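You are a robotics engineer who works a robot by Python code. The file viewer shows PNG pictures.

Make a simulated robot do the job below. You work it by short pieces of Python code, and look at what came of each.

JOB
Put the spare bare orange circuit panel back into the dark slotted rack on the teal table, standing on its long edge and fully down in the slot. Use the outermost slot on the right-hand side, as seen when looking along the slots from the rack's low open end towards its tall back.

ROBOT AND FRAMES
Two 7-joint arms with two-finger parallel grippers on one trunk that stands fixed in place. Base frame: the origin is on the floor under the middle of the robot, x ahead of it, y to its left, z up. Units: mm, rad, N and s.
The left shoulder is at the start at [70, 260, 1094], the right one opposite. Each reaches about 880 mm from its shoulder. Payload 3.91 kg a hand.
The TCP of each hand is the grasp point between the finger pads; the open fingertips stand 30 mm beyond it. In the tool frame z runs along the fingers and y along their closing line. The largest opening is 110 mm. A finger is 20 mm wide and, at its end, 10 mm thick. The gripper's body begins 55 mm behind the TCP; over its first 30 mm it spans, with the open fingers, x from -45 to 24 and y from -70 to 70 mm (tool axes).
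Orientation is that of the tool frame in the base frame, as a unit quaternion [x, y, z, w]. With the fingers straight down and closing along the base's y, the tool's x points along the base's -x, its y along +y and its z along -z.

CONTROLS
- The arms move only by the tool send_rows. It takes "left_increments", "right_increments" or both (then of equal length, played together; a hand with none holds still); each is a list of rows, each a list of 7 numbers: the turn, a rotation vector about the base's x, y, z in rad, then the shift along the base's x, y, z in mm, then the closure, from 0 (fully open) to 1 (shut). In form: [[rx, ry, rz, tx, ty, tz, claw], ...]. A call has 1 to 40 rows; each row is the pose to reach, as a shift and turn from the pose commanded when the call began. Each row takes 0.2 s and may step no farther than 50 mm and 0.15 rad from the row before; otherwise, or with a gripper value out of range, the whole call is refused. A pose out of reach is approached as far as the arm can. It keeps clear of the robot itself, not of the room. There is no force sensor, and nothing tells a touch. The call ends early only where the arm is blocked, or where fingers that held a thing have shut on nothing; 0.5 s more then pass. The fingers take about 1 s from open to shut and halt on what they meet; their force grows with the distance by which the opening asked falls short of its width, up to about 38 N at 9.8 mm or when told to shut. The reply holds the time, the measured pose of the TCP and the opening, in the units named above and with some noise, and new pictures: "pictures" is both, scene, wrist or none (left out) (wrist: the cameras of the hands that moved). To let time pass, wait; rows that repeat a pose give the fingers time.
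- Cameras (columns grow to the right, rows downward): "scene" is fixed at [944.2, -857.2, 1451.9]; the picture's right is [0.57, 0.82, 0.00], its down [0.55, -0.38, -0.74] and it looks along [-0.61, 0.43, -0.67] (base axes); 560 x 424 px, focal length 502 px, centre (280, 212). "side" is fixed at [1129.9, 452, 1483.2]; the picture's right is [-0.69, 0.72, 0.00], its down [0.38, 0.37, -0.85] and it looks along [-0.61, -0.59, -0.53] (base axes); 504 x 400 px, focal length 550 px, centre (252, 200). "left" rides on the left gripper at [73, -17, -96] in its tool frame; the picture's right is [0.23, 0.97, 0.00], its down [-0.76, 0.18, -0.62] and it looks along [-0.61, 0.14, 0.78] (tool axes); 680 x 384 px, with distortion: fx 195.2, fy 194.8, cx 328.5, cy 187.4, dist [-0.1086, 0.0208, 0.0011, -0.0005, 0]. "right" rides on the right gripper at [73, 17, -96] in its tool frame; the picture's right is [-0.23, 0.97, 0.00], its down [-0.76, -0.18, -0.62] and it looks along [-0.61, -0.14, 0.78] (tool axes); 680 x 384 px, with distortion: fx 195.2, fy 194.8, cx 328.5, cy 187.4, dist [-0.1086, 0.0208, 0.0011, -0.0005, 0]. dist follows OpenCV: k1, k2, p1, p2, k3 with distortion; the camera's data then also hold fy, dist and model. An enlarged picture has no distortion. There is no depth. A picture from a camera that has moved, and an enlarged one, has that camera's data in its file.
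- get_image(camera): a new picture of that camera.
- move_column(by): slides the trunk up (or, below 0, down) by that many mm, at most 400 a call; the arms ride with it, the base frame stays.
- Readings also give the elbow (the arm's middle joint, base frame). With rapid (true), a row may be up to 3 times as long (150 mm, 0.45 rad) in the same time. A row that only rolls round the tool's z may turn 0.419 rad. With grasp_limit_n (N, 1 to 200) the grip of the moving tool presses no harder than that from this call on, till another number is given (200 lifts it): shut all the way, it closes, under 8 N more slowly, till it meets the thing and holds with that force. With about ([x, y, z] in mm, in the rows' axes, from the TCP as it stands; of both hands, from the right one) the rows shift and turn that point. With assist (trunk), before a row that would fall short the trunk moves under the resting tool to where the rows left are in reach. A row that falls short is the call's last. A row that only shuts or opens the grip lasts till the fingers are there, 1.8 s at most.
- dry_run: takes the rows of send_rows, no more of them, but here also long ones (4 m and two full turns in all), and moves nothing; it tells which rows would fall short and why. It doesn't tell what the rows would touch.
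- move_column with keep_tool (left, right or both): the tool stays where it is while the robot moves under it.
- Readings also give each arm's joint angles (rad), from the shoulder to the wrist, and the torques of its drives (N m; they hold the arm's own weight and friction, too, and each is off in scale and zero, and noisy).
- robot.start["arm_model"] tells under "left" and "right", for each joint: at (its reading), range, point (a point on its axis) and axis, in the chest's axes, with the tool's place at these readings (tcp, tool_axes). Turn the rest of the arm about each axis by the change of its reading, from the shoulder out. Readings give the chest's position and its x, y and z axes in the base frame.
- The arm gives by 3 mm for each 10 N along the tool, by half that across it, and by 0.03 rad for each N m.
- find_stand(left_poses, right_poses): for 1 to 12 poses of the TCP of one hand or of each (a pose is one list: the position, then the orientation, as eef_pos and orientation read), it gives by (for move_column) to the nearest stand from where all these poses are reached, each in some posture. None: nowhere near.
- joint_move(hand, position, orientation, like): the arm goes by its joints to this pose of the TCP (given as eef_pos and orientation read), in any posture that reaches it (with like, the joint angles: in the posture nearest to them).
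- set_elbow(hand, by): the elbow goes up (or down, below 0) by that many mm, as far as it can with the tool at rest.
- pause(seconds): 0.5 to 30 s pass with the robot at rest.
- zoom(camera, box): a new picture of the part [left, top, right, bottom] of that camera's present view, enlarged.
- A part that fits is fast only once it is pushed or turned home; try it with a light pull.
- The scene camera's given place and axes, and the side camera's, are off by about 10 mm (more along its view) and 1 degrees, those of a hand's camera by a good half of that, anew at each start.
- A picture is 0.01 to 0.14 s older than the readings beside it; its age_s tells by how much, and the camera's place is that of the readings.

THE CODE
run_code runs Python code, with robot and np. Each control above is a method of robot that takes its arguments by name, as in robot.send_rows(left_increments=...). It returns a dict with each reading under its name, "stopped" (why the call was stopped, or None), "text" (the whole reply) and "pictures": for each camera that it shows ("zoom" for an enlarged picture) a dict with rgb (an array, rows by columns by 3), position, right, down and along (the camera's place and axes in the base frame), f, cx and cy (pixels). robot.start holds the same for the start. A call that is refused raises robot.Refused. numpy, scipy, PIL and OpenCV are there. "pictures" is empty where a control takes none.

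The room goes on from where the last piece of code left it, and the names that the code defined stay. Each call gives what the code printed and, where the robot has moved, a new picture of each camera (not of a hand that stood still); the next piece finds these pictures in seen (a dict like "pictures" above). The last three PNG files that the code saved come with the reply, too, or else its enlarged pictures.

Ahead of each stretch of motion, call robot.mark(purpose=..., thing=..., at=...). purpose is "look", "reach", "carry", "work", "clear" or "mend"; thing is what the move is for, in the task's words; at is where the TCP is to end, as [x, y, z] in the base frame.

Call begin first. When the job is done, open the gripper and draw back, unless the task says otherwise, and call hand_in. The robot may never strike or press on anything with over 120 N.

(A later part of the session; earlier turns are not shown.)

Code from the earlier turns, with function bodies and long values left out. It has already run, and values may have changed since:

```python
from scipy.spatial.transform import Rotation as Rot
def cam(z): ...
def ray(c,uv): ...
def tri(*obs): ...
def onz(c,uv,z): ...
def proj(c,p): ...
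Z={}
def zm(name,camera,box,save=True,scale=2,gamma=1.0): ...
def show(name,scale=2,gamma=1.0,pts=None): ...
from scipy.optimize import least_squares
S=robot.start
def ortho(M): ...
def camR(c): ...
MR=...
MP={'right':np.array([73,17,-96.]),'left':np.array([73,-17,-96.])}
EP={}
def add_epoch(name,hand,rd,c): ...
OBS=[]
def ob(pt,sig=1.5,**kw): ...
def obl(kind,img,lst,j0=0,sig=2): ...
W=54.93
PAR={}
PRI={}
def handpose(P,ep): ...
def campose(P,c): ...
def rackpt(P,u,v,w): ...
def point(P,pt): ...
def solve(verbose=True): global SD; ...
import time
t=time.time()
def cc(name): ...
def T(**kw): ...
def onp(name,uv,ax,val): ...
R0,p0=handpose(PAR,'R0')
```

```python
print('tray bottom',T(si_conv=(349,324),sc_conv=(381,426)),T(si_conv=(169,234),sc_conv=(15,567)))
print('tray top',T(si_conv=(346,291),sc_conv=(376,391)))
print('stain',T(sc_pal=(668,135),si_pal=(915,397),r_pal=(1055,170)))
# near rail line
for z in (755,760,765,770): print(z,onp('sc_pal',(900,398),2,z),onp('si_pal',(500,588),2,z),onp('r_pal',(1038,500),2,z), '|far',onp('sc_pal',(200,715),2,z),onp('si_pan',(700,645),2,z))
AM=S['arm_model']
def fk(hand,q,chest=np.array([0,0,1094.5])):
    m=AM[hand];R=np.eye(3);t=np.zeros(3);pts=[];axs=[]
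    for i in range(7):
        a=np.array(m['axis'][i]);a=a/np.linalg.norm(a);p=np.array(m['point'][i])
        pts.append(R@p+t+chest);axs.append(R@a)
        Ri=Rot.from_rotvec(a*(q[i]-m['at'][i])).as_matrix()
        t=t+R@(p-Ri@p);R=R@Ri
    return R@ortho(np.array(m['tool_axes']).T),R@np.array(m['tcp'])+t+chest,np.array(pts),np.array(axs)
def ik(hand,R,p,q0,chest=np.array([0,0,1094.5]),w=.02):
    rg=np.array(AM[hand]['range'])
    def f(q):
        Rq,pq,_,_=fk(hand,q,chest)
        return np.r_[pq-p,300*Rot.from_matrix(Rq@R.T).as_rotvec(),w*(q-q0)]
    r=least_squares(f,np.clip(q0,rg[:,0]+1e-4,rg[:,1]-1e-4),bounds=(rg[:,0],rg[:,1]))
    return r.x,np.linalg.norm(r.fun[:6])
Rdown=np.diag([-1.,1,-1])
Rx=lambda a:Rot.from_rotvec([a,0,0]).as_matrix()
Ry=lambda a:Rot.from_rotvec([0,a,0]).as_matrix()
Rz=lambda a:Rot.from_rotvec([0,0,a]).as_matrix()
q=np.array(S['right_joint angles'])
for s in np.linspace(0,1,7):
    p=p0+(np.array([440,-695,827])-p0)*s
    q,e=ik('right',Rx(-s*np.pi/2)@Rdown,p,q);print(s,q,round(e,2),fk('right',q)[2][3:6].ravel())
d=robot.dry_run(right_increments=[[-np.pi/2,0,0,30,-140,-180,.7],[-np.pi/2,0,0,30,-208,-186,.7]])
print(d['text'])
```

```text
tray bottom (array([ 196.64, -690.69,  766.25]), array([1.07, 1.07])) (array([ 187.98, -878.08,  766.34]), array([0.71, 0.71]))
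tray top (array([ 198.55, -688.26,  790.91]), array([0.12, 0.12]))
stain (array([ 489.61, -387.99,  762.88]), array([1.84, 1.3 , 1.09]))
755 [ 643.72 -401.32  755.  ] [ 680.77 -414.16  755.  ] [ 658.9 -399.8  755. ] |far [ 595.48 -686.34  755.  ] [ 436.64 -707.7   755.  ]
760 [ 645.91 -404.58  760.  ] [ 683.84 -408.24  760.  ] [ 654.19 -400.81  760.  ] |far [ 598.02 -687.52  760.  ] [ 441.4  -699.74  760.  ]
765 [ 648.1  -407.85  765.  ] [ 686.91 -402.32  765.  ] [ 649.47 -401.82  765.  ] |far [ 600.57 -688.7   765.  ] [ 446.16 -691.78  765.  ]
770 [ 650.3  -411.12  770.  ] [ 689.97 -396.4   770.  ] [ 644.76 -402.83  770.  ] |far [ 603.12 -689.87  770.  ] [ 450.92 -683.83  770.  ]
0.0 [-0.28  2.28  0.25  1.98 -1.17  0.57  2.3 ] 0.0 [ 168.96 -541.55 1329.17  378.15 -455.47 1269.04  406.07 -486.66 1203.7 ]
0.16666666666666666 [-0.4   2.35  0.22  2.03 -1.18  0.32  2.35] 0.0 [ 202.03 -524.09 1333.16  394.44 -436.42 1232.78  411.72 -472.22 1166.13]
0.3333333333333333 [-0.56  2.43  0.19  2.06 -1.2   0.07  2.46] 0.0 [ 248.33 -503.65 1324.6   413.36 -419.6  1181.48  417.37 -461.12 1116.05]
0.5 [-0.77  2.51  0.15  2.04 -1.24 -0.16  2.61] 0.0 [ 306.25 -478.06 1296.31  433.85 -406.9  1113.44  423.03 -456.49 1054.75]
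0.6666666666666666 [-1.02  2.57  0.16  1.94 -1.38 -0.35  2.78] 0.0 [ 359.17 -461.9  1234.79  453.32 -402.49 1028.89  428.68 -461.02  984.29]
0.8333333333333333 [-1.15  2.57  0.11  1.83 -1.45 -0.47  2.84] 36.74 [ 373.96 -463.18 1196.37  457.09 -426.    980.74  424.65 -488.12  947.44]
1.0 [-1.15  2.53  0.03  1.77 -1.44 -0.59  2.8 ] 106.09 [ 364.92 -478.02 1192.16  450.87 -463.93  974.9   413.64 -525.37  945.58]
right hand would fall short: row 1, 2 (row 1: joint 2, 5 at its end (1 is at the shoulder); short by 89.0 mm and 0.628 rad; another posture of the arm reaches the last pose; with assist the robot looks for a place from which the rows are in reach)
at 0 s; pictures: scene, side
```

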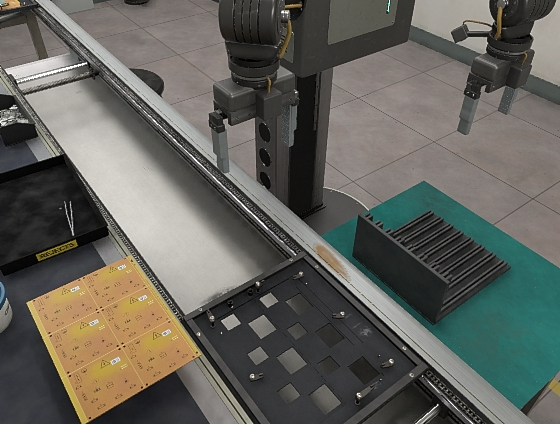

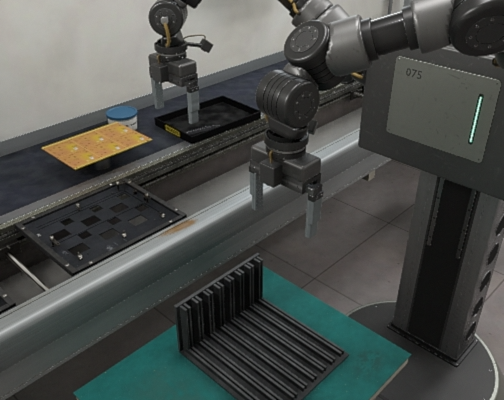

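```python
rg=np.array(AM['right']['range'])
def margin(q): return np.minimum(q-rg[:,0],rg[:,1]-q).min()
rng=np.random.default_rng(0)
def sols(hand,R,p,dz=0,n=40):
    out=[];ch=np.array([0,0,1094.5+dz])
    for i in range(n):
        q,e=ik(hand,R,np.array(p,float),rng.uniform(rg[:,0],rg[:,1]),ch)
        if e<.5: out.append(q)
    return sorted(out,key=lambda q:(q[5]>0,q[2]))
t=time.time()
Rg1=Rx(-np.pi/2)@Rdown;Rg2=Rg1@Rz(np.pi)
for nm,Rg in (('cam-x',Rg1),):
  for dz in (0,-200):
    print(nm,dz)
    for q in sols('right',Rg,[440,-695,827],dz):
        P=fk('right',q,np.array([0,0,1094.5+dz]))[2]
        print(q,round(margin(q),2),P[3].round(),P[4].round())
print(time.time()-t)
```

```text
cam-x 0
[ 1.17  1.19 -1.95  1.63  0.34 -2.    0.45] 0.01 [ 219. -601. 1019.] [ 376. -537.  858.]
[ 1.09  1.2  -1.81  1.63  0.21 -2.    0.52] 0.01 [ 211. -602. 1012.] [ 378. -537.  862.]
[ 0.98  1.21 -1.64  1.63  0.06 -1.99  0.6 ] 0.01 [ 203. -603. 1004.] [ 381. -537.  867.]
[ 0.91  1.21 -1.51  1.63 -0.05 -1.99  0.65] 0.01 [ 199. -603.  997.] [ 384. -537.  870.]
[ 0.74  1.2  -1.23  1.63 -0.3  -2.    0.78] 0.01 [ 190. -601.  980.] [ 390. -537.  877.]
[ 0.67  1.18 -1.09  1.62 -0.43 -2.01  0.85] 0.0 [ 186. -599.  970.] [ 393. -538.  880.]
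[ 0.67  1.18 -1.09  1.62 -0.43 -2.01  0.85] 0.0 [ 186. -599.  970.] [ 393. -538.  880.]
[ 0.67  1.18 -1.09  1.62 -0.43 -2.01  0.85] 0.0 [ 186. -599.  970.] [ 393. -538.  880.]
[ 0.34  0.37  0.06  1.45  1.47 -0.36 -1.78] 0.0 [ 216. -399.  773.] [ 446. -432.  800.]
[ 0.34  0.34  0.11  1.46  1.42 -0.32 -1.8 ] 0.04 [ 218. -389.  770.] [ 445. -431.  803.]
[ 0.41  0.11  0.49  1.54  1.08 -0.09 -1.95] 0.39 [ 245. -316.  763.] [ 443. -428.  820.]
[ 0.45  0.05  0.59  1.55  0.98 -0.04 -2.  ] 0.45 [ 256. -297.  766.] [ 441. -427.  824.]
[ 1.42  0.03  2.5   1.56 -0.93 -0.02 -3.  ] 0.0 [ 440. -288. 1015.] [ 442. -427.  827.]
[ 0.77 -0.2   1.27  1.63  0.3   0.15 -2.36] 0.2 [ 339. -213.  831.] [ 432. -428.  835.]
[ 0.83 -0.22  1.38  1.63  0.19  0.16 -2.42] 0.18 [ 352. -208.  847.] [ 431. -428.  835.]
[ 1.01 -0.22  1.68  1.63 -0.11  0.16 -2.57] 0.18 [ 386. -206.  892.] [ 429. -428.  834.]
[ 1.14 -0.19  1.92  1.63 -0.34  0.14 -2.69] 0.21 [ 408. -216.  929.] [ 430. -428.  832.]
[ 1.31 -0.09  2.24  1.6  -0.67  0.07 -2.87] 0.14 [ 431. -248.  979.] [ 435. -428.  829.]
cam-x -200
[ 0.66  0.36  0.2   1.82  1.47 -0.4  -2.5 ] 0.0 [ 310. -399.  636.] [ 464. -433.  809.]
[ 0.66  0.36  0.2   1.82  1.47 -0.4  -2.5 ] 0.0 [ 310. -399.  636.] [ 464. -433.  809.]
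[ 0.67  0.35  0.22  1.82  1.45 -0.39 -2.5 ] 0.02 [ 312. -395.  635.] [ 464. -433.  809.]
[ 0.74  0.15  0.48  1.86  1.15 -0.28 -2.58] 0.32 [ 342. -330.  639.] [ 458. -430.  816.]
[ 0.74  0.14  0.49  1.86  1.14 -0.27 -2.58] 0.33 [ 342. -329.  639.] [ 458. -430.  816.]
[ 0.82  0.03  0.65  1.88  0.95 -0.21 -2.64] 0.36 [ 362. -290.  655.] [ 454. -429.  819.]
[ 1.96  0.03  2.48  1.88 -0.94 -0.21  3.  ] 0.0 [ 429. -289. 1015.] [ 456. -429.  829.]
[ 1.96  0.03  2.48  1.88 -0.94 -0.21  3.  ] 0.0 [ 429. -289. 1015.] [ 456. -429.  829.]
[ 1.96  0.03  2.48  1.88 -0.94 -0.21  3.  ] 0.0 [ 429. -289. 1015.] [ 456. -429.  829.]
[ 1.96  0.03  2.48  1.88 -0.94 -0.21  3.  ] 0.0 [ 429. -289. 1015.] [ 456. -429.  829.]
[ 1.96  0.03  2.48  1.88 -0.94 -0.21  3.  ] 0.0 [ 429. -289. 1015.] [ 456. -429.  829.]
[ 1.96  0.03  2.48  1.88 -0.94 -0.21  3.  ] 0.0 [ 429. -289. 1015.] [ 456. -429.  829.]
[ 1.96  0.03  2.48  1.88 -0.94 -0.21  3.  ] 0.0 [ 429. -289. 1015.] [ 456. -429.  829.]
[ 1.96  0.03  2.48  1.88 -0.94 -0.21  3.  ] 0.0 [ 429. -289. 1015.] [ 456. -429.  829.]
8.76961874961853
at 0 s; pictures: none, as the robot has not moved
```

```python
qs=np.array(S['right_joint angles'])
def ikm(hand,R,p,q0,dz=0,wm=3):
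    ch=np.array([0,0,1094.5+dz])
    def f(q):
        Rq,pq,_,_=fk(hand,q,ch)
        m=np.minimum(q-rg[:,0],rg[:,1]-q)
        return np.r_[pq-p,300*Rot.from_matrix(Rq@R.T).as_rotvec(),.05*(q-q0),wm*np.maximum(0,.35-m)]
    r=least_squares(f,np.clip(q0,rg[:,0]+1e-4,rg[:,1]-1e-4),bounds=(rg[:,0],rg[:,1]),max_nfev=60)
    return r.x,np.linalg.norm(r.fun[:6])
for yaw in (0,15,30,45):
  for dz in (0,-100,-200,-300):
    q=qs
    for s in np.linspace(0.25,1,4):
        R=Rz(np.radians(yaw)*s)@Rx(-s*np.pi/2)@Rdown
        q,e=ikm('right',R,p0+(np.array([430,-697,827])-p0)*s,q,dz*s)
    P=fk('right',q,np.array([0,0,1094.5+dz]))[2]
    print(yaw,dz,q,round(e,1),round(margin(q),2),P[3].round(),P[4].round())
for nm,Rp in (('cam+y',Rz(-np.pi/2)@Rdown),('cam-y',Rz(np.pi/2)@Rdown)):
    print(nm,Rp[:,0])
    for q in sols('right',Rp,[421,-105,770],0,25):
        P=fk('right',q)[2]
        print(q,round(margin(q),2),P[3].round(),P[4].round())
```

```text
0 0 [-1.15  2.51  0.02  1.79 -1.46 -0.61  2.82] 104.4 0.0 [ 361. -484. 1191.] [ 445. -467.  972.]
0 -100 [-1.15  2.57 -0.05  1.71 -1.47 -0.58  2.81] 49.4 0.0 [ 372. -467. 1095.] [ 461. -476.  879.]
0 -200 [-0.88  2.57 -0.11  1.79 -1.47 -0.59  2.64] 49.4 0.0 [ 333. -469. 1071.] [ 457. -481.  872.]
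0 -300 [-0.6   2.57 -0.13  1.8  -1.47 -0.59  2.38] 49.6 0.0 [ 273. -469. 1038.] [ 444. -481.  878.]
15 0 [-1.15  2.31  0.1   1.81 -1.42 -1.05  2.64] 90.6 0.0 [ 317. -538. 1171.] [ 411. -505.  959.]
15 -100 [-1.15  2.57 -0.12  1.84 -1.47 -0.84  2.93] 36.1 0.0 [ 370. -469. 1095.] [ 425. -474.  867.]
15 -200 [-0.84  2.57 -0.18  1.97 -1.47 -0.85  2.75] 27.4 0.0 [ 325. -471. 1081.] [ 419. -471.  866.]
15 -300 [-0.53  2.57 -0.16  2.01 -1.47 -0.8   2.47] 15.1 0.0 [ 256. -470. 1050.] [ 406. -462.  870.]
30 0 [-1.15  2.05 -0.02  1.9  -0.03 -1.67  1.25] 16.0 0.0 [ 243. -595. 1138.] [ 314. -556.  918.]
30 -100 [-1.15  2.54 -0.2   1.93 -1.47 -1.15  3.  ] 31.0 0.0 [ 364. -480. 1092.] [ 392. -487.  860.]
30 -200 [-0.85  2.57 -0.29  2.09 -1.47 -1.15  2.9 ] 10.6 0.0 [ 324. -473. 1079.] [ 381. -478.  852.]
30 -300 [-0.35  2.44 -0.22  2.14 -1.31 -1.1   2.24] 0.0 0.12 [ 197. -509. 1052.] [ 355. -481.  881.]
45 0 [-1.15  2.28 -0.21  1.95 -0.44 -1.65  1.89] 32.8 0.0 [ 302. -552. 1165.] [ 326. -539.  932.]
45 -100 [-0.96  2.25 -0.18  2.02 -1.12 -1.66  2.4 ] 0.0 0.19 [ 279. -557. 1103.] [ 341. -527.  879.]
45 -200 [-0.87  2.57 -0.46  2.13 -1.35 -1.51  2.95] 0.3 0.0 [ 325. -478. 1073.] [ 346. -505.  841.]
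45 -300 [ 0.33  2.16 -0.76  2.18  0.07 -1.08  0.59] 0.0 0.34 [  28. -586.  984.] [ 229. -577.  865.]
cam+y [-0.  1.  0.]
[ 1.75  0.21 -2.06  2.05 -1.09 -0.04 -1.36] 0.38 [ 442. -310. 1147.] [ 424. -104. 1038.]
[ 1.64  0.25 -1.9   2.03 -1.26 -0.08 -1.38] 0.2 [ 443. -326. 1110.] [ 427. -104. 1037.]
[ 1.5   0.28 -1.7   2.02 -1.47 -0.12 -1.41] 0.0 [ 441. -336. 1065.] [ 430. -103. 1037.]
[ 1.5   0.28 -1.7   2.02 -1.47 -0.12 -1.41] 0.0 [ 441. -336. 1065.] [ 430. -103. 1037.]
[ 2.01 -0.02 -2.51  2.07 -0.56  0.03 -1.26] 0.06 [ 422. -234. 1233.] [ 419. -106. 1038.]
cam-y [-0. -1.  0.]
[ 1.87  0.13 -2.26  2.06 -0.87 -0.01  1.82] 0.31 [ 437. -284. 1188.] [ 422. -105. 1038.]
[ 1.5   0.28 -1.7   2.02 -1.47 -0.12  1.73] 0.0 [ 441. -336. 1065.] [ 431. -104. 1037.]
[ 1.5   0.28 -1.7   2.02 -1.47 -0.12  1.73] 0.0 [ 441. -336. 1065.] [ 431. -104. 1037.]
[ 2.04 -0.06 -2.57  2.07 -0.48  0.03  1.89] 0.0 [ 417. -219. 1242.] [ 419. -106. 1038.]
[ 1.96  0.05 -2.4   2.06 -0.69  0.01  1.85] 0.16 [ 429. -256. 1216.] [ 420. -105. 1038.]
at 0 s; pictures: none, as the robot has not moved
```

```python
for yaw in (10,15,20,30):
    Rg=Rz(np.radians(yaw))@Rx(-np.pi/2)@Rdown
    pg=np.array([438,-704,827.5]);pre=pg-65*Rg[:,2]+[0,0,10]
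    rv=Rot.from_matrix(Rg@Rdown.T).as_rotvec()
    print(yaw,robot.dry_run(right_increments=[[*rv,*(pre-p0),.6],[*rv,*(pg-p0),.6]])['text'])
    for p in (pre+[0,0,35],pre,pg):
        q,e=ikm('right',Rg,p,np.array([.9,1.21,-1.5,1.63,-.05,-1.9,.65]));P=fk('right',q)[2];print('   ',p,q,round(e,2),P[3].round(),P[4].round(),P[5].round())
Rg=Rz(np.radians(15))@Rx(-np.pi/2)@Rdown
pre=pg-75*Rg[:,2]+[0,0,45]
for q0 in ([.9,1.21,-1.5,1.63,-.05,-1.9,.65],[.4,1.3,-.9,1.63,-.5,-1.9,.9]):
  qp,e=ikm('right',Rg,pre,np.array(q0));print(qp,e)
  for s in np.linspace(0,1,9):
    R,p,P,_=fk('right',qs+(qp-qs)*s);print(round(s,2),p.round(),R[:,2],R[:,1],P[3].round(),P[5].round())
for yw in (0,.3,.6):
    print(robot.dry_run(left_increments=[[0,0,yw,-30,260,20,0]])['text'])
```

```text
10 right hand would fall short: row 1, 2 (row 1: joint 2, 5 at its end (1 is at the shoulder); short by 81.0 mm and 0.559 rad; another posture of the arm reaches the last pose; with assist the robot looks for a place from which the rows are in reach)
    [ 426.71 -639.99  872.5 ] [ 1.34  1.31 -2.    1.95  0.   -2.01  0.66] 17.66 [ 187. -619. 1054.] [ 344. -511.  918.] [ 392. -466.  876.]
    [ 426.71 -639.99  837.5 ] [ 1.22  1.26 -1.96  1.88  0.   -2.01  0.73] 14.22 [ 200. -611. 1034.] [ 348. -507.  886.] [ 393. -464.  840.]
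    [ 438.  -704.   827.5] [ 1.22  1.27 -1.98  1.72 -0.01 -1.86  0.76] 0.01 [ 195. -613. 1036.] [ 355. -548.  879.] [ 405. -517.  828.]
15 right hand would fall short: row 1, 2 (row 1: joint 2, 5 at its end (1 is at the shoulder); short by 77.0 mm and 0.541 rad; another posture of the arm reaches the last pose; with assist the robot looks for a place from which the rows are in reach)
    [ 421.18 -641.21  872.5 ] [ 1.54  1.31 -2.28  2.01 -0.01 -2.01  0.75] 4.36 [ 190. -619. 1071.] [ 331. -507.  921.] [ 372. -461.  874.]
    [ 421.18 -641.21  837.5 ] [ 1.4   1.26 -2.22  1.94 -0.   -2.01  0.82] 2.19 [ 205. -612. 1052.] [ 334. -504.  889.] [ 372. -459.  838.]
    [ 438.  -704.   827.5] [ 1.37  1.28 -2.16  1.75 -0.11 -1.81  0.9 ] 0.01 [ 195. -616. 1051.] [ 348. -550.  887.] [ 389. -520.  828.]
20 right hand would fall short: row 1, 2 (row 1: joint 2, 5, 7 at its end (1 is at the shoulder); short by 76.0 mm and 0.524 rad; another posture of the arm reaches the last pose; with assist the robot looks for a place from which the rows are in reach)
    [ 415.77 -642.92  872.5 ] [ 1.52  1.35 -2.22  2.06 -0.24 -1.97  0.92] 0.01 [ 174. -624. 1070.] [ 320. -508.  929.] [ 351. -464.  873.]
    [ 415.77 -642.92  837.5 ] [ 1.41  1.29 -2.22  1.98 -0.21 -1.97  1.  ] 0.01 [ 193. -617. 1056.] [ 324. -506.  898.] [ 351. -464.  838.]
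    [ 438.  -704.   827.5] [ 1.44  1.29 -2.22  1.77 -0.4  -1.76  1.17] 0.0 [ 195. -617. 1060.] [ 350. -550.  898.] [ 373. -525.  828.]
30 right hand would fall short: row 1, 2 (row 1: joint 2, 7 at its end (1 is at the shoulder); short by 75.0 mm and 0.541 rad; another posture of the arm reaches the last pose; with assist the robot looks for a place from which the rows are in reach)
    [ 405.5  -647.71  872.5 ] [ 1.57  1.41 -2.22  2.1  -0.75 -1.89  1.35] 0.01 [ 154. -630. 1076.] [ 309. -513.  944.] [ 310. -483.  873.]
    [ 405.5  -647.71  837.5 ] [ 1.45  1.34 -2.23  2.02 -0.72 -1.91  1.44] 0.01 [ 178. -623. 1063.] [ 315. -510.  910.] [ 310. -483.  838.]
    [ 438.  -704.   827.5] [ 1.48  1.23 -2.26  1.75 -1.15 -1.73  1.91] 0.01 [ 218. -608. 1062.] [ 371. -538.  900.] [ 343. -539.  828.]
[ 1.56  1.31 -2.3   2.03 -0.   -2.01  0.75] 11.559743984848522
0.0 [ 405. -487. 1014.] [ 0. -0. -1.] [ 0.  1. -0.] [ 168. -542. 1329.] [ 405. -486. 1204.]
0.12 [ 410. -574.  991.] [ 0.26 -0.11 -0.96] [-0.02  0.99 -0.12] [ 111. -576. 1301.] [ 361. -553. 1173.]
0.25 [ 409. -641.  957.] [ 0.44 -0.25 -0.86] [ 0.    0.96 -0.27] [  69. -603. 1257.] [ 325. -594. 1121.]
0.38 [ 407. -683.  916.] [ 0.54 -0.39 -0.74] [ 0.05  0.9  -0.43] [  48. -623. 1204.] [ 305. -609. 1057.]
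0.5 [ 411. -698.  875.] [ 0.57 -0.53 -0.63] [ 0.11  0.8  -0.59] [  48. -635. 1151.] [ 302. -598.  994.]
0.62 [ 419. -693.  843.] [ 0.55 -0.66 -0.51] [ 0.13  0.67 -0.73] [  68. -639. 1106.] [ 314. -567.  940.]
0.75 [ 427. -676.  830.] [ 0.49 -0.78 -0.38] [ 0.12  0.49 -0.86] [ 103. -638. 1075.] [ 333. -527.  902.]
0.88 [ 429. -656.  839.] [ 0.4  -0.89 -0.22] [ 0.07  0.27 -0.96] [ 146. -631. 1063.] [ 353. -487.  881.]
1.0 [ 421. -639.  872.] [ 0.28 -0.96 -0.02] [-0.    0.02 -1.  ] [ 190. -619. 1072.] [ 368. -457.  876.]
[ 1.56  1.31 -2.3   2.03 -0.   -2.01  0.75] 11.559747476181832
0.0 [ 405. -487. 1014.] [ 0. -0. -1.] [ 0.  1. -0.] [ 168. -542. 1329.] [ 405. -486. 1204.]
0.12 [ 410. -574.  991.] [ 0.26 -0.11 -0.96] [-0.02  0.99 -0.12] [ 111. -576. 1301.] [ 361. -553. 1173.]
0.25 [ 409. -641.  957.] [ 0.44 -0.25 -0.86] [ 0.    0.96 -0.27] [  69. -603. 1257.] [ 325. -594. 1121.]
0.38 [ 407. -683.  916.] [ 0.54 -0.39 -0.74] [ 0.05  0.9  -0.43] [  48. -623. 1204.] [ 305. -609. 1057.]
0.5 [ 411. -698.  875.] [ 0.57 -0.53 -0.63] [ 0.11  0.8  -0.59] [  48. -635. 1151.] [ 302. -598.  994.]
0.62 [ 419. -693.  843.] [ 0.55 -0.66 -0.51] [ 0.13  0.67 -0.73] [  68. -639. 1106.] [ 314. -567.  940.]
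0.75 [ 427. -676.  830.] [ 0.49 -0.78 -0.38] [ 0.12  0.49 -0.86] [ 103. -638. 1075.] [ 333. -527.  902.]
0.88 [ 429. -656.  839.] [ 0.4  -0.89 -0.22] [ 0.07  0.27 -0.96] [ 146. -631. 1063.] [ 353. -487.  881.]
1.0 [ 421. -639.  872.] [ 0.28 -0.96 -0.02] [-0.    0.02 -1.  ] [ 190. -619. 1072.] [ 368. -457.  876.]
left hand would fall short: row 1 (row 1: joint 3, 7 at its end (1 is at the shoulder); short by 67.0 mm and 0.0 rad; another posture of the arm reaches the last pose; with assist the robot looks for a place from which the rows are in reach)
every row is in reach
every row is in reach
at 0 s; pictures: scene, side
```

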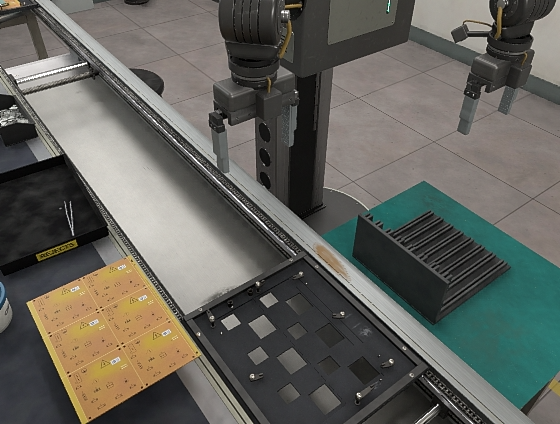

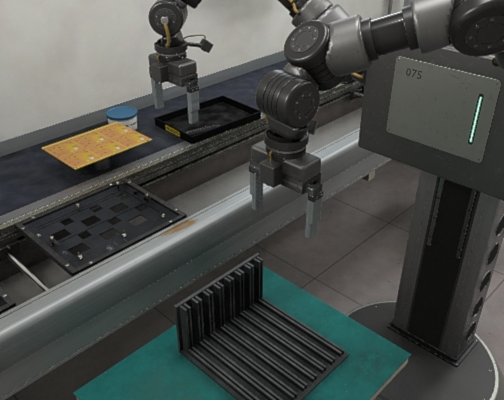

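```python
YAW=np.radians(22)
Rg=Rz(YAW)@Rx(-np.pi/2)@Rdown
pg=np.array([436,-704,827.6])
def ikq3(R,p,q3,q0):
    def f(q):
        Rq,pq,_,_=fk('right',q)
        return np.r_[pq-p,300*Rot.from_matrix(Rq@R.T).as_rotvec(),30*(q[2]-q3)]
    r=least_squares(f,q0,bounds=(rg[:,0],rg[:,1]));return r.x,np.linalg.norm(r.fun[:6])
for q3 in (-.6,-1.0,-1.4,-1.8,-2.2):
    for p in (pg-60*Rg[:,2],pg):
        q,e=ikq3(Rg,p,q3,np.array([.9,1.21,-1.5,1.63,-.05,-1.9,.65]));P=fk('right',q)[2];print(q3,q,round(e,1),P[3].round(),P[4].round())
for pitch,p in ((45,[410,-590,950]),(55,[410,-600,940]),(60,[410,-615,935])):
  for q3 in (-.6,-1.0,-1.4,-1.8):
    R=Rz(YAW)@Rx(-np.radians(pitch))@Rdown;p=np.array(p,float)
    qp,e=ikq3(R,p,q3,np.array([.9,1.21,-1.5,1.63,-.05,-1.5,.65]))
    path=[fk('right',qs+(qp-qs)*s) for s in np.linspace(0,1,21)]
    pp=np.array([a[1] for a in path]);L=np.linalg.norm(np.diff(pp,axis=0),axis=1).sum()
    tips=np.array([a[1]+a[0]@[0,65,30] for a in path])
    print(pitch,q3,qp,round(e,1),'len',L.round(),np.linalg.norm(p-p0).round(),'min',pp.min(0).round(),'max',pp.max(0).round(),'tipz',tips[:,2].min().round(),path[-1][2][3].round())
```

```text
-0.6 [ 0.32  1.22 -0.71  1.92 -1.13 -2.01  1.38] 3.3 [ 139. -608.  961.] [ 342. -510.  899.]
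-0.6 [ 0.56  1.21 -0.9   1.69 -1.47 -1.91  1.73] 6.2 [ 170. -605.  971.] [ 385. -543.  902.]
-1.0 [ 0.5   1.28 -1.    1.93 -0.93 -1.99  1.32] 0.0 [ 149. -615.  985.] [ 338. -508.  896.]
-1.0 [ 0.65  1.22 -1.03  1.67 -1.47 -1.89  1.78] 0.7 [ 177. -606.  980.] [ 388. -544.  900.]
-1.4 [ 0.79  1.32 -1.4   1.95 -0.73 -1.97  1.25] 0.0 [ 162. -619. 1011.] [ 333. -508.  896.]
-1.4 [ 0.89  1.27 -1.4   1.71 -1.2  -1.82  1.66] 0.0 [ 182. -613. 1010.] [ 378. -543.  903.]
-1.8 [ 1.09  1.32 -1.8   1.96 -0.54 -1.95  1.19] 0.0 [ 175. -619. 1032.] [ 328. -509.  895.]
-1.8 [ 1.17  1.3  -1.8   1.75 -0.9  -1.78  1.5 ] 0.0 [ 187. -616. 1037.] [ 365. -545.  903.]
-2.2 [ 1.38  1.3  -2.2   1.96 -0.33 -1.94  1.11] 0.0 [ 191. -617. 1053.] [ 323. -510.  893.]
-2.2 [ 1.44  1.29 -2.2   1.78 -0.58 -1.75  1.32] 0.0 [ 195. -617. 1060.] [ 352. -548.  902.]
45 -0.6 [-0.52  2.57 -0.16  2.25 -0.89 -0.42  2.26] 2.5 len 126.0 122.0 min [ 405. -592.  950.] max [ 411. -487. 1014.] tipz 883.0 [ 252. -470. 1353.]
45 -1.0 [-0.51  2.57 -0.17  2.25 -0.87 -0.42  2.25] 4.7 len 128.0 122.0 min [ 405. -593.  950.] max [ 411. -487. 1014.] tipz 883.0 [ 250. -470. 1354.]
45 -1.4 [-0.5   2.57 -0.19  2.25 -0.85 -0.42  2.24] 6.9 len 130.0 122.0 min [ 405. -595.  949.] max [ 411. -487. 1014.] tipz 883.0 [ 248. -471. 1355.]
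45 -1.8 [-0.5   2.57 -0.2   2.25 -0.84 -0.42  2.23] 9.1 len 131.0 122.0 min [ 405. -596.  949.] max [ 411. -487. 1014.] tipz 883.0 [ 246. -471. 1356.]
55 -0.6 [ 0.29  1.41 -0.59  2.29  0.91 -2.01 -0.62] 7.7 len 450.0 135.0 min [ 405. -626.  937.] max [ 553. -487. 1076.] tipz 866.0 [ 117. -630. 1027.]
55 -1.0 [ 0.63  1.45 -1.    2.29  1.01 -2.01 -0.62] 7.9 len 427.0 135.0 min [ 405. -634.  937.] max [ 539. -487. 1076.] tipz 866.0 [ 125. -633. 1048.]
55 -1.4 [ 0.98  1.47 -1.4   2.29  1.07 -2.01 -0.62] 8.1 len 400.0 135.0 min [ 405. -644.  937.] max [ 522. -487. 1070.] tipz 866.0 [ 130. -633. 1061.]
55 -1.8 [ 1.34  1.47 -1.8   2.29  1.13 -2.01 -0.62] 8.2 len 368.0 135.0 min [ 405. -650.  937.] max [ 504. -487. 1058.] tipz 866.0 [ 135. -633. 1073.]
60 -0.6 [ 0.25  1.44 -0.6   2.27  0.83 -1.94 -0.5 ] 0.0 len 424.0 151.0 min [ 405. -629.  935.] max [ 551. -487. 1058.] tipz 864.0 [ 111. -633. 1036.]
60 -1.0 [ 0.59  1.48 -1.    2.27  0.91 -1.95 -0.5 ] 0.0 len 400.0 151.0 min [ 405. -638.  935.] max [ 535. -487. 1059.] tipz 864.0 [ 118. -634. 1053.]
60 -1.4 [ 0.96  1.49 -1.4   2.27  0.96 -1.95 -0.51] 0.0 len 372.0 151.0 min [ 405. -647.  935.] max [ 517. -487. 1053.] tipz 864.0 [ 123. -634. 1064.]
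60 -1.8 [ 1.32  1.49 -1.8   2.27  1.01 -1.95 -0.51] 0.0 len 343.0 151.0 min [ 405. -653.  935.] max [ 499. -487. 1043.] tipz 864.0 [ 128. -634. 1073.]
at 0 s; pictures: none, as the robot has not moved
```

```python
from scipy.optimize import minimize
def handpts(w):
    h=w/2;P=[]
    for sx in (-10,10):
        for sy in (-1,1):
            P+=[[sx,sy*h,30],[sx,sy*(h+10),30],[sx,sy*h,0],[sx,sy*(h+14),0],[sx,sy*(h+15),-45],[sx,sy*(h+15),-70]]
    for sx in (-24,24):
        for sy in (-55,55): P+=[[sx,sy,-55],[sx,sy,-102]]
    for sy in (-18,18): P+=[[-45,sy,-55],[-45,sy,-100]]
    for a in np.linspace(0,2*np.pi,8,endpoint=False):
        P+=[[40*np.cos(a),40*np.sin(a),-125],[60*np.cos(a),60*np.sin(a),-190]]
    for sx in (55,105):
        for sy in (-5,45): P+=[[sx,sy,-90],[sx,sy,-130]]
    return np.array(P,float)
BOX={'panel':([332,-863,826],[568,-695,828]),'bench':([-500,-1100,0],[1200,-655,766]),'near':([-500,-430,0],[1200,-340,765]),'pallet':([450,-672,0],[752,-416,769]),
 'clamp':([468,-645,0],[735,-528,785]),'tray':([-90,-880,0],[199,-680,791]),'stand':([415,-815,0],[485,-744,826])}
def bdist(P,b):
    lo,hi=np.array(b[0]),np.array(b[1]);d=np.maximum(lo-P,P-hi)
    return (np.linalg.norm(np.maximum(d,0),axis=1)+np.minimum(d.max(1),0)).min()
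def clear(R,p,w,skip=()):
    P=p+handpts(w)@R.T;return {k:bdist(P,b) for k,b in BOX.items() if k not in skip}
print({k:round(v) for k,v in clear(Rg,pg,36).items()})
pre=pg-58*Rg[:,2]
qpre,_=ikq3(Rg,pre,-1.8,np.array([.9,1.21,-1.5,1.63,-.05,-1.9,.65]));print(qpre)
def cost(q):
    path=[fk('right',qs+(q-qs)*s)[:2] for s in np.linspace(0,1,11)]
    c=min(min(clear(R,p,110).values()) for R,p in path)
    pp=np.array([a[1] for a in path]);L=np.linalg.norm(np.diff(pp,axis=0),axis=1).sum()
    return L+np.linalg.norm(pp[-1]-pre)+150*np.sum((q-qpre)**2)+.5*max(0,55-c)**2+2e4*max(0,.1-margin(q))**2
r=minimize(cost,qpre+(qs-qpre)*.1,method='SLSQP',options=dict(maxiter=40));qw=r.x;print(qw,r.fun)
for s in np.linspace(0,1,9):
    R,p,P,_=fk('right',qs+(qw-qs)*s);print(round(s,2),p.round(),R[:,2],R[:,1],P[3].round(),round(min(clear(R,p,110).values())))
for s in np.linspace(0,1,5):
    R,p,P,_=fk('right',qw+(qpre-qw)*s);print(round(s,2),p.round(),R[:,2],R[:,1],P[3].round(),round(min(clear(R,p,110-74*s).values())))
```

```text
{'panel': 16, 'bench': 7, 'near': 84, 'pallet': 13, 'clamp': 27, 'tray': 107, 'stand': 8}
[ 1.09  1.32 -1.8   1.95 -0.55 -1.94  1.19]
[ 1.07  1.58 -1.57  2.27 -0.3  -1.68  1.2 ] 387.4216726157863
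0.0 [ 405. -487. 1014.] [ 0. -0. -1.] [ 0.  1. -0.] [ 168. -542. 1329.] 206
0.12 [ 411. -550.  997.] [ 0.21 -0.11 -0.97] [-0.04  0.99 -0.12] [ 125. -567. 1311.] 165
0.25 [ 413. -600.  978.] [ 0.39 -0.22 -0.89] [-0.04  0.97 -0.25] [  89. -589. 1284.] 138
0.38 [ 414. -635.  958.] [ 0.52 -0.33 -0.79] [-0.    0.92 -0.39] [  63. -607. 1249.] 123
0.5 [ 415. -656.  938.] [ 0.6  -0.44 -0.66] [ 0.06  0.86 -0.51] [  48. -621. 1211.] 90
0.62 [ 415. -662.  919.] [ 0.64 -0.55 -0.54] [ 0.14  0.77 -0.62] [  44. -631. 1172.] 66
0.75 [ 415. -657.  905.] [ 0.63 -0.65 -0.43] [ 0.21  0.67 -0.71] [  52. -637. 1135.] 55
0.88 [ 412. -644.  897.] [ 0.58 -0.75 -0.32] [ 0.27  0.55 -0.79] [  69. -639. 1104.] 55
1.0 [ 404. -625.  897.] [ 0.5  -0.83 -0.23] [ 0.29  0.42 -0.86] [  94. -639. 1082.] 58
0.0 [ 404. -625.  897.] [ 0.5  -0.83 -0.23] [ 0.29  0.42 -0.86] [  94. -639. 1082.] 58
0.25 [ 405. -635.  874.] [ 0.45 -0.87 -0.2 ] [ 0.23  0.33 -0.92] [ 115. -636. 1069.] 45
0.5 [ 407. -643.  855.] [ 0.41 -0.9  -0.15] [ 0.16  0.23 -0.96] [ 135. -632. 1056.] 32
0.75 [ 410. -648.  840.] [ 0.38 -0.92 -0.08] [ 0.08  0.12 -0.99] [ 155. -626. 1044.] 25
1.0 [ 414. -650.  828.] [ 0.37 -0.93 -0.  ] [ 0.  0. -1.] [ 175. -620. 1033.] 21
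at 0 s; pictures: none, as the robot has not moved
```

```python
def cost(q):
    path=[fk('right',qs+(q-qs)*s)[:2] for s in np.linspace(0,1,11)]
    c=min(min(clear(R,p,110).values()) for R,p in path)
    pp=np.array([a[1] for a in path]);L=np.linalg.norm(np.diff(pp,axis=0),axis=1).sum()
    return L+np.linalg.norm(pp[-1]-pre)+150*np.sum((q-qpre)**2)+.5*max(0,55-c)**2+2e4*max(0,.1-margin(q))**2+1e5*max(0,q[1]-1.46)**2+100*np.sum(Rot.from_matrix(path[-1][0]@Rg.T).as_rotvec()**2)
r=minimize(cost,qw,method='SLSQP',options=dict(maxiter=40));qw=r.x;print(qw,r.fun)
for s in np.linspace(0,1,9):
    R,p,P,_=fk('right',qs+(qw-qs)*s);print(round(s,2),p.round(),R[:,2],R[:,1],P[3].round(),round(min(clear(R,p,110).values())))
Rw,pw,_,_=fk('right',qw)
quat=lambda R:Rot.from_matrix(R).as_quat().tolist()
Rp=Rz(np.pi/2)@Rx(np.pi/2)@Rg
print(Rp)
print(robot.find_stand(right_poses=[[*pre,*quat(Rg)],[*pg,*quat(Rg)],[421,-120,900,*quat(Rp)],[421,-120,762,*quat(Rp)]])['text'])
for z in (900,762):
    print(ikq3(Rp,np.array([421,-120,z]),-2.0,np.array([1.8,.2,-2.1,2.05,-1,0,1.8])))
```

```text
[ 1.04  1.46 -1.51  2.25 -0.3  -1.89  1.02] 422.1855814316738
0.0 [ 405. -487. 1014.] [ 0. -0. -1.] [ 0.  1. -0.] [ 168. -542. 1329.] 206
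0.12 [ 415. -552.  995.] [ 0.23 -0.12 -0.97] [-0.05  0.99 -0.13] [ 125. -570. 1307.] 162
0.25 [ 422. -604.  975.] [ 0.42 -0.24 -0.88] [-0.06  0.96 -0.29] [  91. -594. 1274.] 136
0.38 [ 426. -639.  955.] [ 0.55 -0.36 -0.75] [-0.02  0.9  -0.44] [  68. -613. 1235.] 118
0.5 [ 430. -658.  935.] [ 0.63 -0.48 -0.61] [ 0.05  0.81 -0.59] [  58. -627. 1192.] 82
0.62 [ 433. -661.  919.] [ 0.65 -0.6  -0.48] [ 0.12  0.7  -0.71] [  61. -635. 1150.] 60
0.75 [ 434. -652.  908.] [ 0.62 -0.71 -0.35] [ 0.19  0.56 -0.8 ] [  75. -639. 1111.] 53
0.88 [ 431. -632.  905.] [ 0.55 -0.8  -0.23] [ 0.23  0.41 -0.88] [ 100. -638. 1081.] 53
1.0 [ 422. -606.  910.] [ 0.45 -0.89 -0.13] [ 0.23  0.25 -0.94] [ 133. -633. 1060.] 63
[[-0.   -1.    0.  ]
 [-0.93  0.    0.37]
 [-0.37 -0.   -0.93]]
by: 0.0
(array([ 2.01,  0.57, -2.  ,  2.24, -0.81,  0.14,  1.69]), np.float64(2.6964534985618514e-13))
(array([ 1.62,  0.56, -2.  ,  2.12, -0.81, -0.14,  1.46]), np.float64(2.8426046683784414e-13))
at 0 s; pictures: scene, side
```

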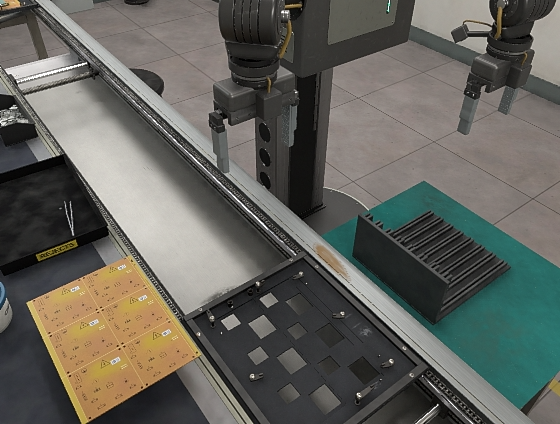

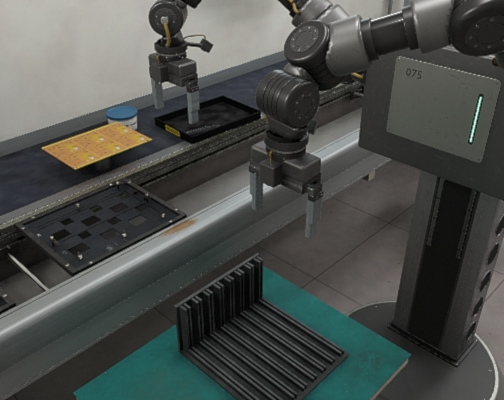

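```python
robot.mark(purpose="reach",thing="spare bare orange circuit panel",at=pg.tolist())
r=robot.joint_move(hand="right",position=pw.tolist(),orientation=quat(Rw),like=qw.tolist())
print(r['text'],r['stopped']);print(pw,quat(Rw));last=r
```

```text
clock: 3.4
left_eef_pos: [524.6, -60.8, 981.9]
left_orientation: [0.0, 1.0, 0.001, 0.0]
left_gripper_width: 109.8
left_joint angles: [2.26, -0.269, -2.229, 1.354, -0.836, 0.817, -3.002]
left_joint torques: [20.44, 8.8, 3.97, -4.78, 0.01, -0.06, -0.17]
left_elbow: [358.2, 135.4, 1308.6]
right_eef_pos: [421.9, -605.9, 909.6]
right_orientation: [-0.057, 0.749, -0.61, 0.253]
right_gripper_width: 109.9
right_joint angles: [0.929, 1.459, -1.381, 2.244, -0.323, -1.894, 1.018]
right_joint torques: [8.16, 9.36, 5.41, 3.02, 0.65, -0.52, -0.11]
right_elbow: [131.7, -630.7, 1058.1]
trunk travel left (down, up): [-604.0, 336.0]
chest position: [0.4, 0.1, 1095.4]
chest axes: [[1.0, 0.0, -0.0002], [0.0, 1.0, 0.0004], [0.0002, -0.0004, 1.0]] None
[ 421.87 -606.43  909.93] [-0.0547524652348225, 0.7480208533052382, -0.6102773182580314, 0.255006990866914]
at 3 s; pictures: scene, right, side
```

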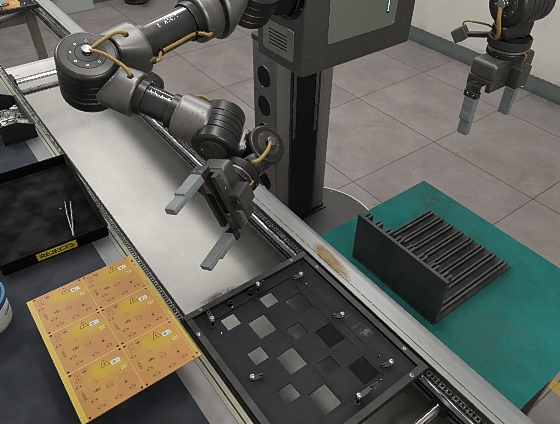

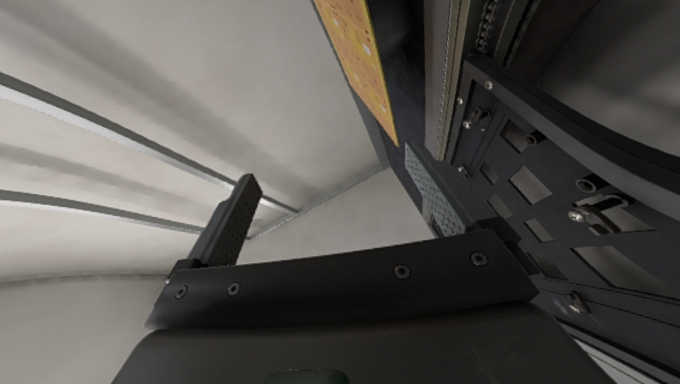

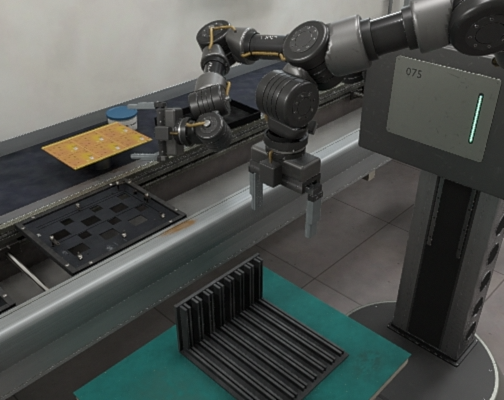

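```python
c=zm('r1','right',[300,0,520,170],save=False);c['ep']='R1';add_epoch('R1','right',last,c)
solve(False)
pts=proj(cc('r1'),np.array([PAR['p'+k] for k in ('C','D','X2','s5','s6','k1','k7','s7')]));print(pts*2)
show('r1',2,.7,pts)
from scipy.spatial.transform import Slerp
from scipy.interpolate import CubicSpline,PchipInterpolator
CMD={'right':(Rw,pw),'left':(Rdown,np.array([524.5,-60.6,982.1]))}
def rows(hand,poses):
    R0,p0=CMD[hand]
    return [[*map(float,Rot.from_matrix(R@R0.T).as_rotvec()),*map(float,p-p0),float(c)] for R,p,c in poses]
def slerp(R0,R1,s): return Rot.from_rotvec(Rot.from_matrix(R1@R0.T).as_rotvec()*s).as_matrix()@R0
def bez(P,s):
    P=np.array(P,float)
    while len(P)>1: P=P[:-1]*(1-s)+P[1:]*s
    return P[0]
sm=lambda s:np.clip(s,0,1)**2*(3-2*np.clip(s,0,1))
CL=1-32/110
pre=pg-48*Rg[:,2]
app=[]
for s in np.linspace(0,1,9)[1:]:
    p=bez([pw,pw+[-8,-30,-45],pg-64*Rg[:,2]+[0,0,3],pre],s)
    app.append((slerp(Rw,Rg,sm(s*1.05)),p,CL*min(1,s*1.8)))
for s in (.3,.6,.85,1): app.append((Rg,pre+(pg-pre)*s,CL))
for i,(R,p,c_) in enumerate(app):
    w=110*(1-app[max(i-2,0)][2]) if i>1 else 110
    print(p,round(w),{k:round(v) for k,v in clear(R,p,w).items()},ikq3(R,p,-1.5,qpre)[0])
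print(robot.dry_run(right_increments=rows('right',app))['text'])
```

```text
rms 0.39680482387013266
[[590.17 680.56]
 [405.75 435.08]
 [433.63 378.29]
 [998.08 398.43]
 [858.46 478.5 ]
 [883.22 577.43]
 [843.13 761.5 ]
 [764.65 810.51]]
[ 419.16 -616.71  893.6 ] 110 {'panel': 61, 'bench': 64, 'near': 95, 'pallet': 58, 'clamp': 48, 'tray': 155, 'stand': 110} [ 1.    1.46 -1.5   2.2  -0.39 -1.87  1.12]
[ 417.05 -625.29  878.5 ] 110 {'panel': 51, 'bench': 46, 'near': 77, 'pallet': 44, 'clamp': 35, 'tray': 143, 'stand': 99} [ 0.97  1.44 -1.5   2.16 -0.47 -1.87  1.18]
[ 415.56 -632.49  864.9 ] 92 {'panel': 40, 'bench': 39, 'near': 61, 'pallet': 41, 'clamp': 33, 'tray': 133, 'stand': 88} [ 0.95  1.42 -1.5   2.11 -0.53 -1.89  1.22]
[ 414.7  -638.65  853.02] 75 {'panel': 32, 'bench': 37, 'near': 49, 'pallet': 38, 'clamp': 36, 'tray': 125, 'stand': 78} [ 0.92  1.39 -1.5   2.06 -0.58 -1.91  1.23]
[ 414.49 -644.09  843.1 ] 57 {'panel': 25, 'bench': 35, 'near': 44, 'pallet': 37, 'clamp': 41, 'tray': 119, 'stand': 70} [ 0.9   1.36 -1.5   2.02 -0.63 -1.93  1.24]
[ 414.97 -649.16  835.4 ] 40 {'panel': 19, 'bench': 35, 'near': 42, 'pallet': 35, 'clamp': 46, 'tray': 114, 'stand': 64} [ 0.88  1.34 -1.5   1.97 -0.67 -1.94  1.24]
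[ 416.14 -654.19  830.15] 32 {'panel': 15, 'bench': 34, 'near': 40, 'pallet': 33, 'clamp': 41, 'tray': 111, 'stand': 58} [ 0.88  1.33 -1.5   1.94 -0.7  -1.94  1.26]
[ 418.02 -659.5   827.6 ] 32 {'panel': 15, 'bench': 32, 'near': 43, 'pallet': 31, 'clamp': 38, 'tray': 109, 'stand': 53} [ 0.88  1.32 -1.5   1.91 -0.73 -1.93  1.28]
[ 423.41 -672.85  827.6 ] 32 {'panel': 14, 'bench': 25, 'near': 55, 'pallet': 25, 'clamp': 34, 'tray': 106, 'stand': 40} [ 0.9   1.32 -1.5   1.86 -0.82 -1.89  1.35]
[ 428.81 -686.2   827.6 ] 32 {'panel': 14, 'bench': 13, 'near': 67, 'pallet': 20, 'clamp': 31, 'tray': 106, 'stand': 26} [ 0.92  1.31 -1.5   1.81 -0.92 -1.85  1.44]
[ 433.3  -697.32  827.6 ] 32 {'panel': 14, 'bench': 7, 'near': 78, 'pallet': 15, 'clamp': 28, 'tray': 107, 'stand': 15} [ 0.94  1.3  -1.5   1.76 -1.04 -1.82  1.54]
[ 436.  -704.   827.6] 32 {'panel': 14, 'bench': 7, 'near': 84, 'pallet': 13, 'clamp': 27, 'tray': 107, 'stand': 8} [ 0.96  1.28 -1.5   1.72 -1.12 -1.81  1.62]
every row is in reach
at 3 s; pictures: scene, side, r1.png
```

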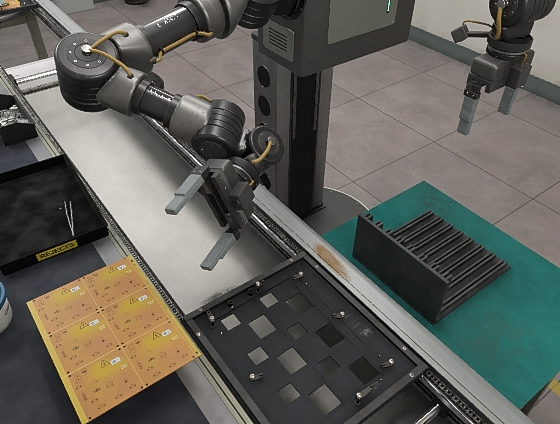

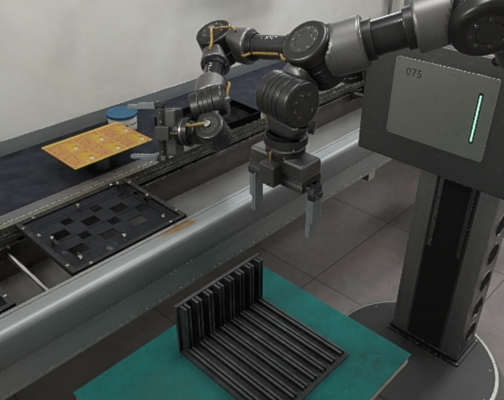

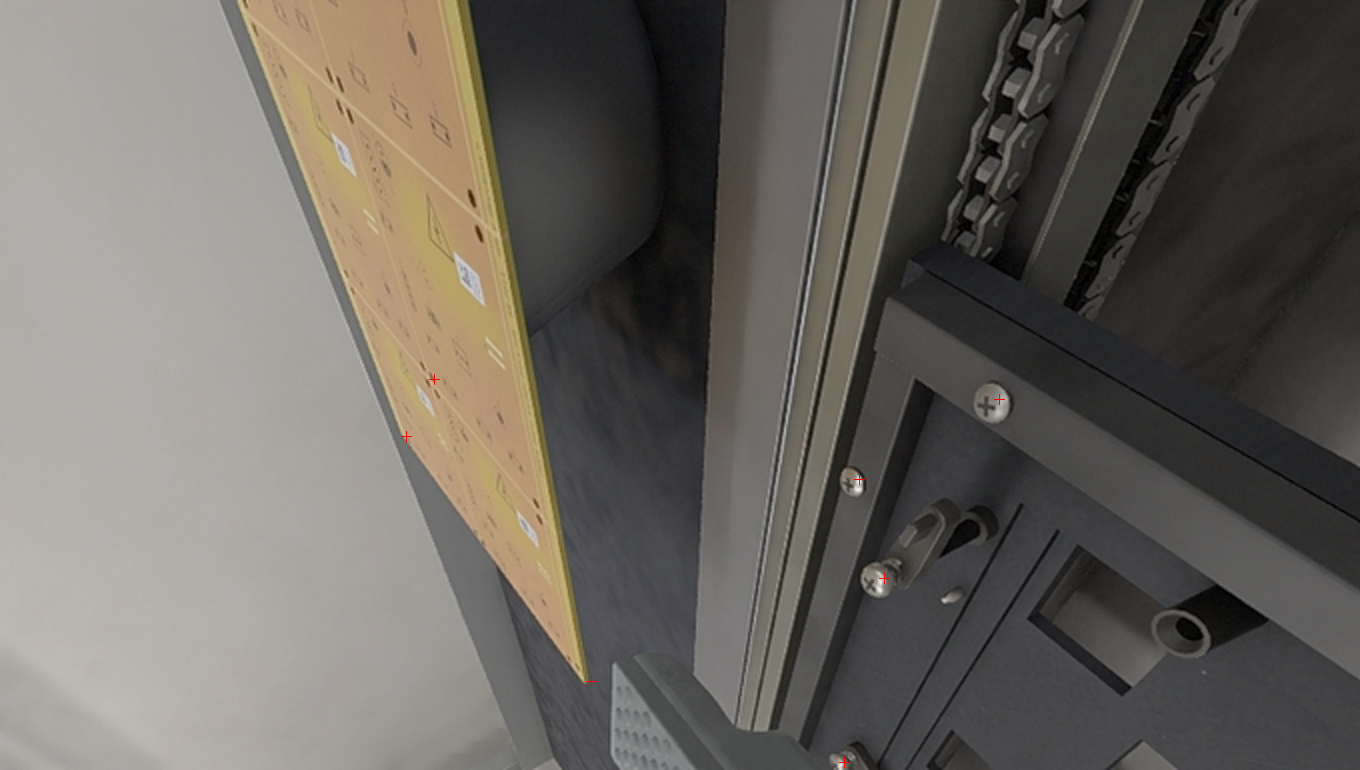

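```python
ob('C',r1=(585,683));ob('D',r1=(403,438));ob('X2',r1=(430,380));ob('s5',2,r1=(991,403));ob('s6',2,r1=(852,482));ob('k1',3,r1=(877,581));ob('k7',3,r1=(840,763))
solve(False)
for k in ('pA','pB','pC','pD','pX1','pX2','rack','eR1','eR0','cright'): print(k,PAR[k])
print('thick',onp('r1',(497,228),1,-695),onp('r1',(508,226),1,-695))
print('stand',[onp('r1',uv,2,766.5) for uv in ((638,10),(660,100),(663,190),(650,235))])
pg=np.array([436,-704,828.3])
# carry
PANEL=np.array([[x,y,827.5] for x in np.linspace(332.7,567.5,5) for y in np.linspace(-695,-862.7,4)])
PT=(PANEL-pg)@Rg
BOX['rack']=([405,-232,0],[646,-205,728]);BOX['tub']=([235,-1010,0],[345,-895,840])
ph=np.array([421.2,-112,905.])
def carry(n=26):
    out=[(Rg,pg+[0,0,8],1),(Rg,pg+[0,0,25],1)]
    for s in np.linspace(0,1,n+1)[1:]:
        u=sm(s)*.6+.4*s
        p=bez([pg+[0,0,25],pg+[5,0,170],[500,-480,1030],[440,-190,1010],ph],u)
        a=sm(s*1.08);b=sm(s*1.05)
        R=Rz(np.pi/2*b)@Rx(np.pi/2*a)@Rg
        out.append((R,p,1))
    return out
car=carry();q=np.array([.96,1.28,-1.5,1.72,-1.12,-1.81,1.62])
for R,p,_ in car:
    q,e=ikm('right',R,p,q,wm=.3);P=p+PT@R.T
    print(p.round(),q,round(e,1),round(min(bdist(P,b) for k,b in BOX.items() if k!='panel')))
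print(robot.dry_run(right_increments=rows('right',app+car))['text'])
```

```text
rms 0.3939412728449982
pA [ 332.55 -862.31  829.22]
pB [ 332.98 -694.81  828.7 ]
pC [ 567.29 -695.52  828.37]
pD [ 567.85 -862.39  829.09]
pX1 [ 410.92 -779.11  829.51]
pX2 [ 489.12 -779.3   828.79]
rack [416.81  23.12 616.78  -0.    29.92   8.97 229.68 110.73]
eR1 [ 0.    0.    0.    0.03 -0.01 -0.49]
eR0 [ 0.   -0.    0.    0.21  0.49  0.74]
cright [ 0.01  0.01 -0.   -0.99 -5.71  3.36]
thick [ 408.54 -695.    829.32] [ 409.46 -695.    827.31]
stand [array([ 425.13, -757.28,  766.5 ]), array([ 439.86, -748.92,  766.5 ]), array([ 459.  , -748.01,  766.5 ]), array([ 472.68, -754.56,  766.5 ])]
[ 436. -704.  836.] [ 1.08  1.31 -1.65  1.76 -0.99 -1.79  1.52] 0.0 10
[ 436. -704.  853.] [ 1.19  1.35 -1.75  1.81 -0.89 -1.78  1.41] 0.0 26
[ 436. -704.  864.] [ 1.29  1.37 -1.84  1.84 -0.85 -1.76  1.37] 0.0 36
[ 437. -702.  876.] [ 1.38  1.4  -1.89  1.88 -0.86 -1.73  1.36] 0.0 44
[ 439. -698.  890.] [ 1.44  1.43 -1.9   1.93 -0.93 -1.68  1.38] 0.0 50
[ 441. -691.  905.] [ 1.51  1.46 -1.88  1.99 -1.03 -1.62  1.41] 0.0 59
[ 443. -681.  920.] [ 1.64  1.48 -1.92  2.05 -1.13 -1.53  1.45] 0.0 68
[ 446. -667.  935.] [ 2.04  1.49 -2.25  2.11 -1.2  -1.42  1.49] 0.0 70
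[ 449. -649.  949.] [ 2.13  1.54 -2.22  2.18 -1.22 -1.3   1.42] 0.0 72
[ 452. -626.  962.] [ 2.25  1.54 -2.22  2.24 -1.33 -1.15  1.47] 0.0 72
[ 455. -598.  973.] [ 2.36  1.52 -2.24  2.29 -1.4  -0.99  1.5 ] 0.0 71
[ 458. -567.  982.] [ 2.46  1.49 -2.26  2.34 -1.42 -0.82  1.52] 0.0 69
[ 460. -532.  990.] [ 2.54  1.44 -2.28  2.37 -1.41 -0.65  1.55] 0.0 82
[ 461. -494.  995.] [ 2.59  1.38 -2.29  2.4  -1.37 -0.49  1.57] 0.0 98
[ 461. -454.  998.] [ 2.6   1.31 -2.29  2.41 -1.3  -0.35  1.59] 0.0 90
[ 460. -414.  999.] [ 2.58  1.24 -2.27  2.42 -1.23 -0.23  1.62] 0.0 82
[ 458. -373.  998.] [ 2.54  1.16 -2.24  2.41 -1.15 -0.12  1.64] 0.0 78
[ 455. -333.  994.] [ 2.5   1.08 -2.22  2.4  -1.07 -0.03  1.66] 0.0 79
[ 452. -294.  989.] [ 2.45  0.99 -2.2   2.39 -0.99  0.04  1.68] 0.0 69
[ 448. -259.  981.] [ 2.4   0.91 -2.18  2.36 -0.92  0.1   1.69] 0.0 62
[ 443. -227.  973.] [ 2.34  0.83 -2.16  2.34 -0.86  0.15  1.7 ] 0.0 52
[ 439. -199.  963.] [ 2.29  0.76 -2.14  2.31 -0.82  0.19  1.7 ] 0.0 54
[ 434. -175.  953.] [ 2.23  0.7  -2.12  2.28 -0.79  0.21  1.7 ] 0.0 66
[ 431. -155.  942.] [ 2.18  0.65 -2.09  2.26 -0.77  0.23  1.69] 0.0 56
[ 427. -139.  931.] [ 2.14  0.61 -2.07  2.25 -0.77  0.22  1.69] 0.0 46
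[ 425. -127.  921.] [ 2.1   0.57 -2.06  2.24 -0.77  0.2   1.7 ] 0.0 35
[ 423. -118.  912.] [ 2.07  0.55 -2.05  2.24 -0.77  0.17  1.71] 0.0 26
[ 421. -112.  905.] [ 2.04  0.54 -2.03  2.24 -0.77  0.15  1.71] 0.0 18
every row is in reach
at 3 s; pictures: scene, side
```

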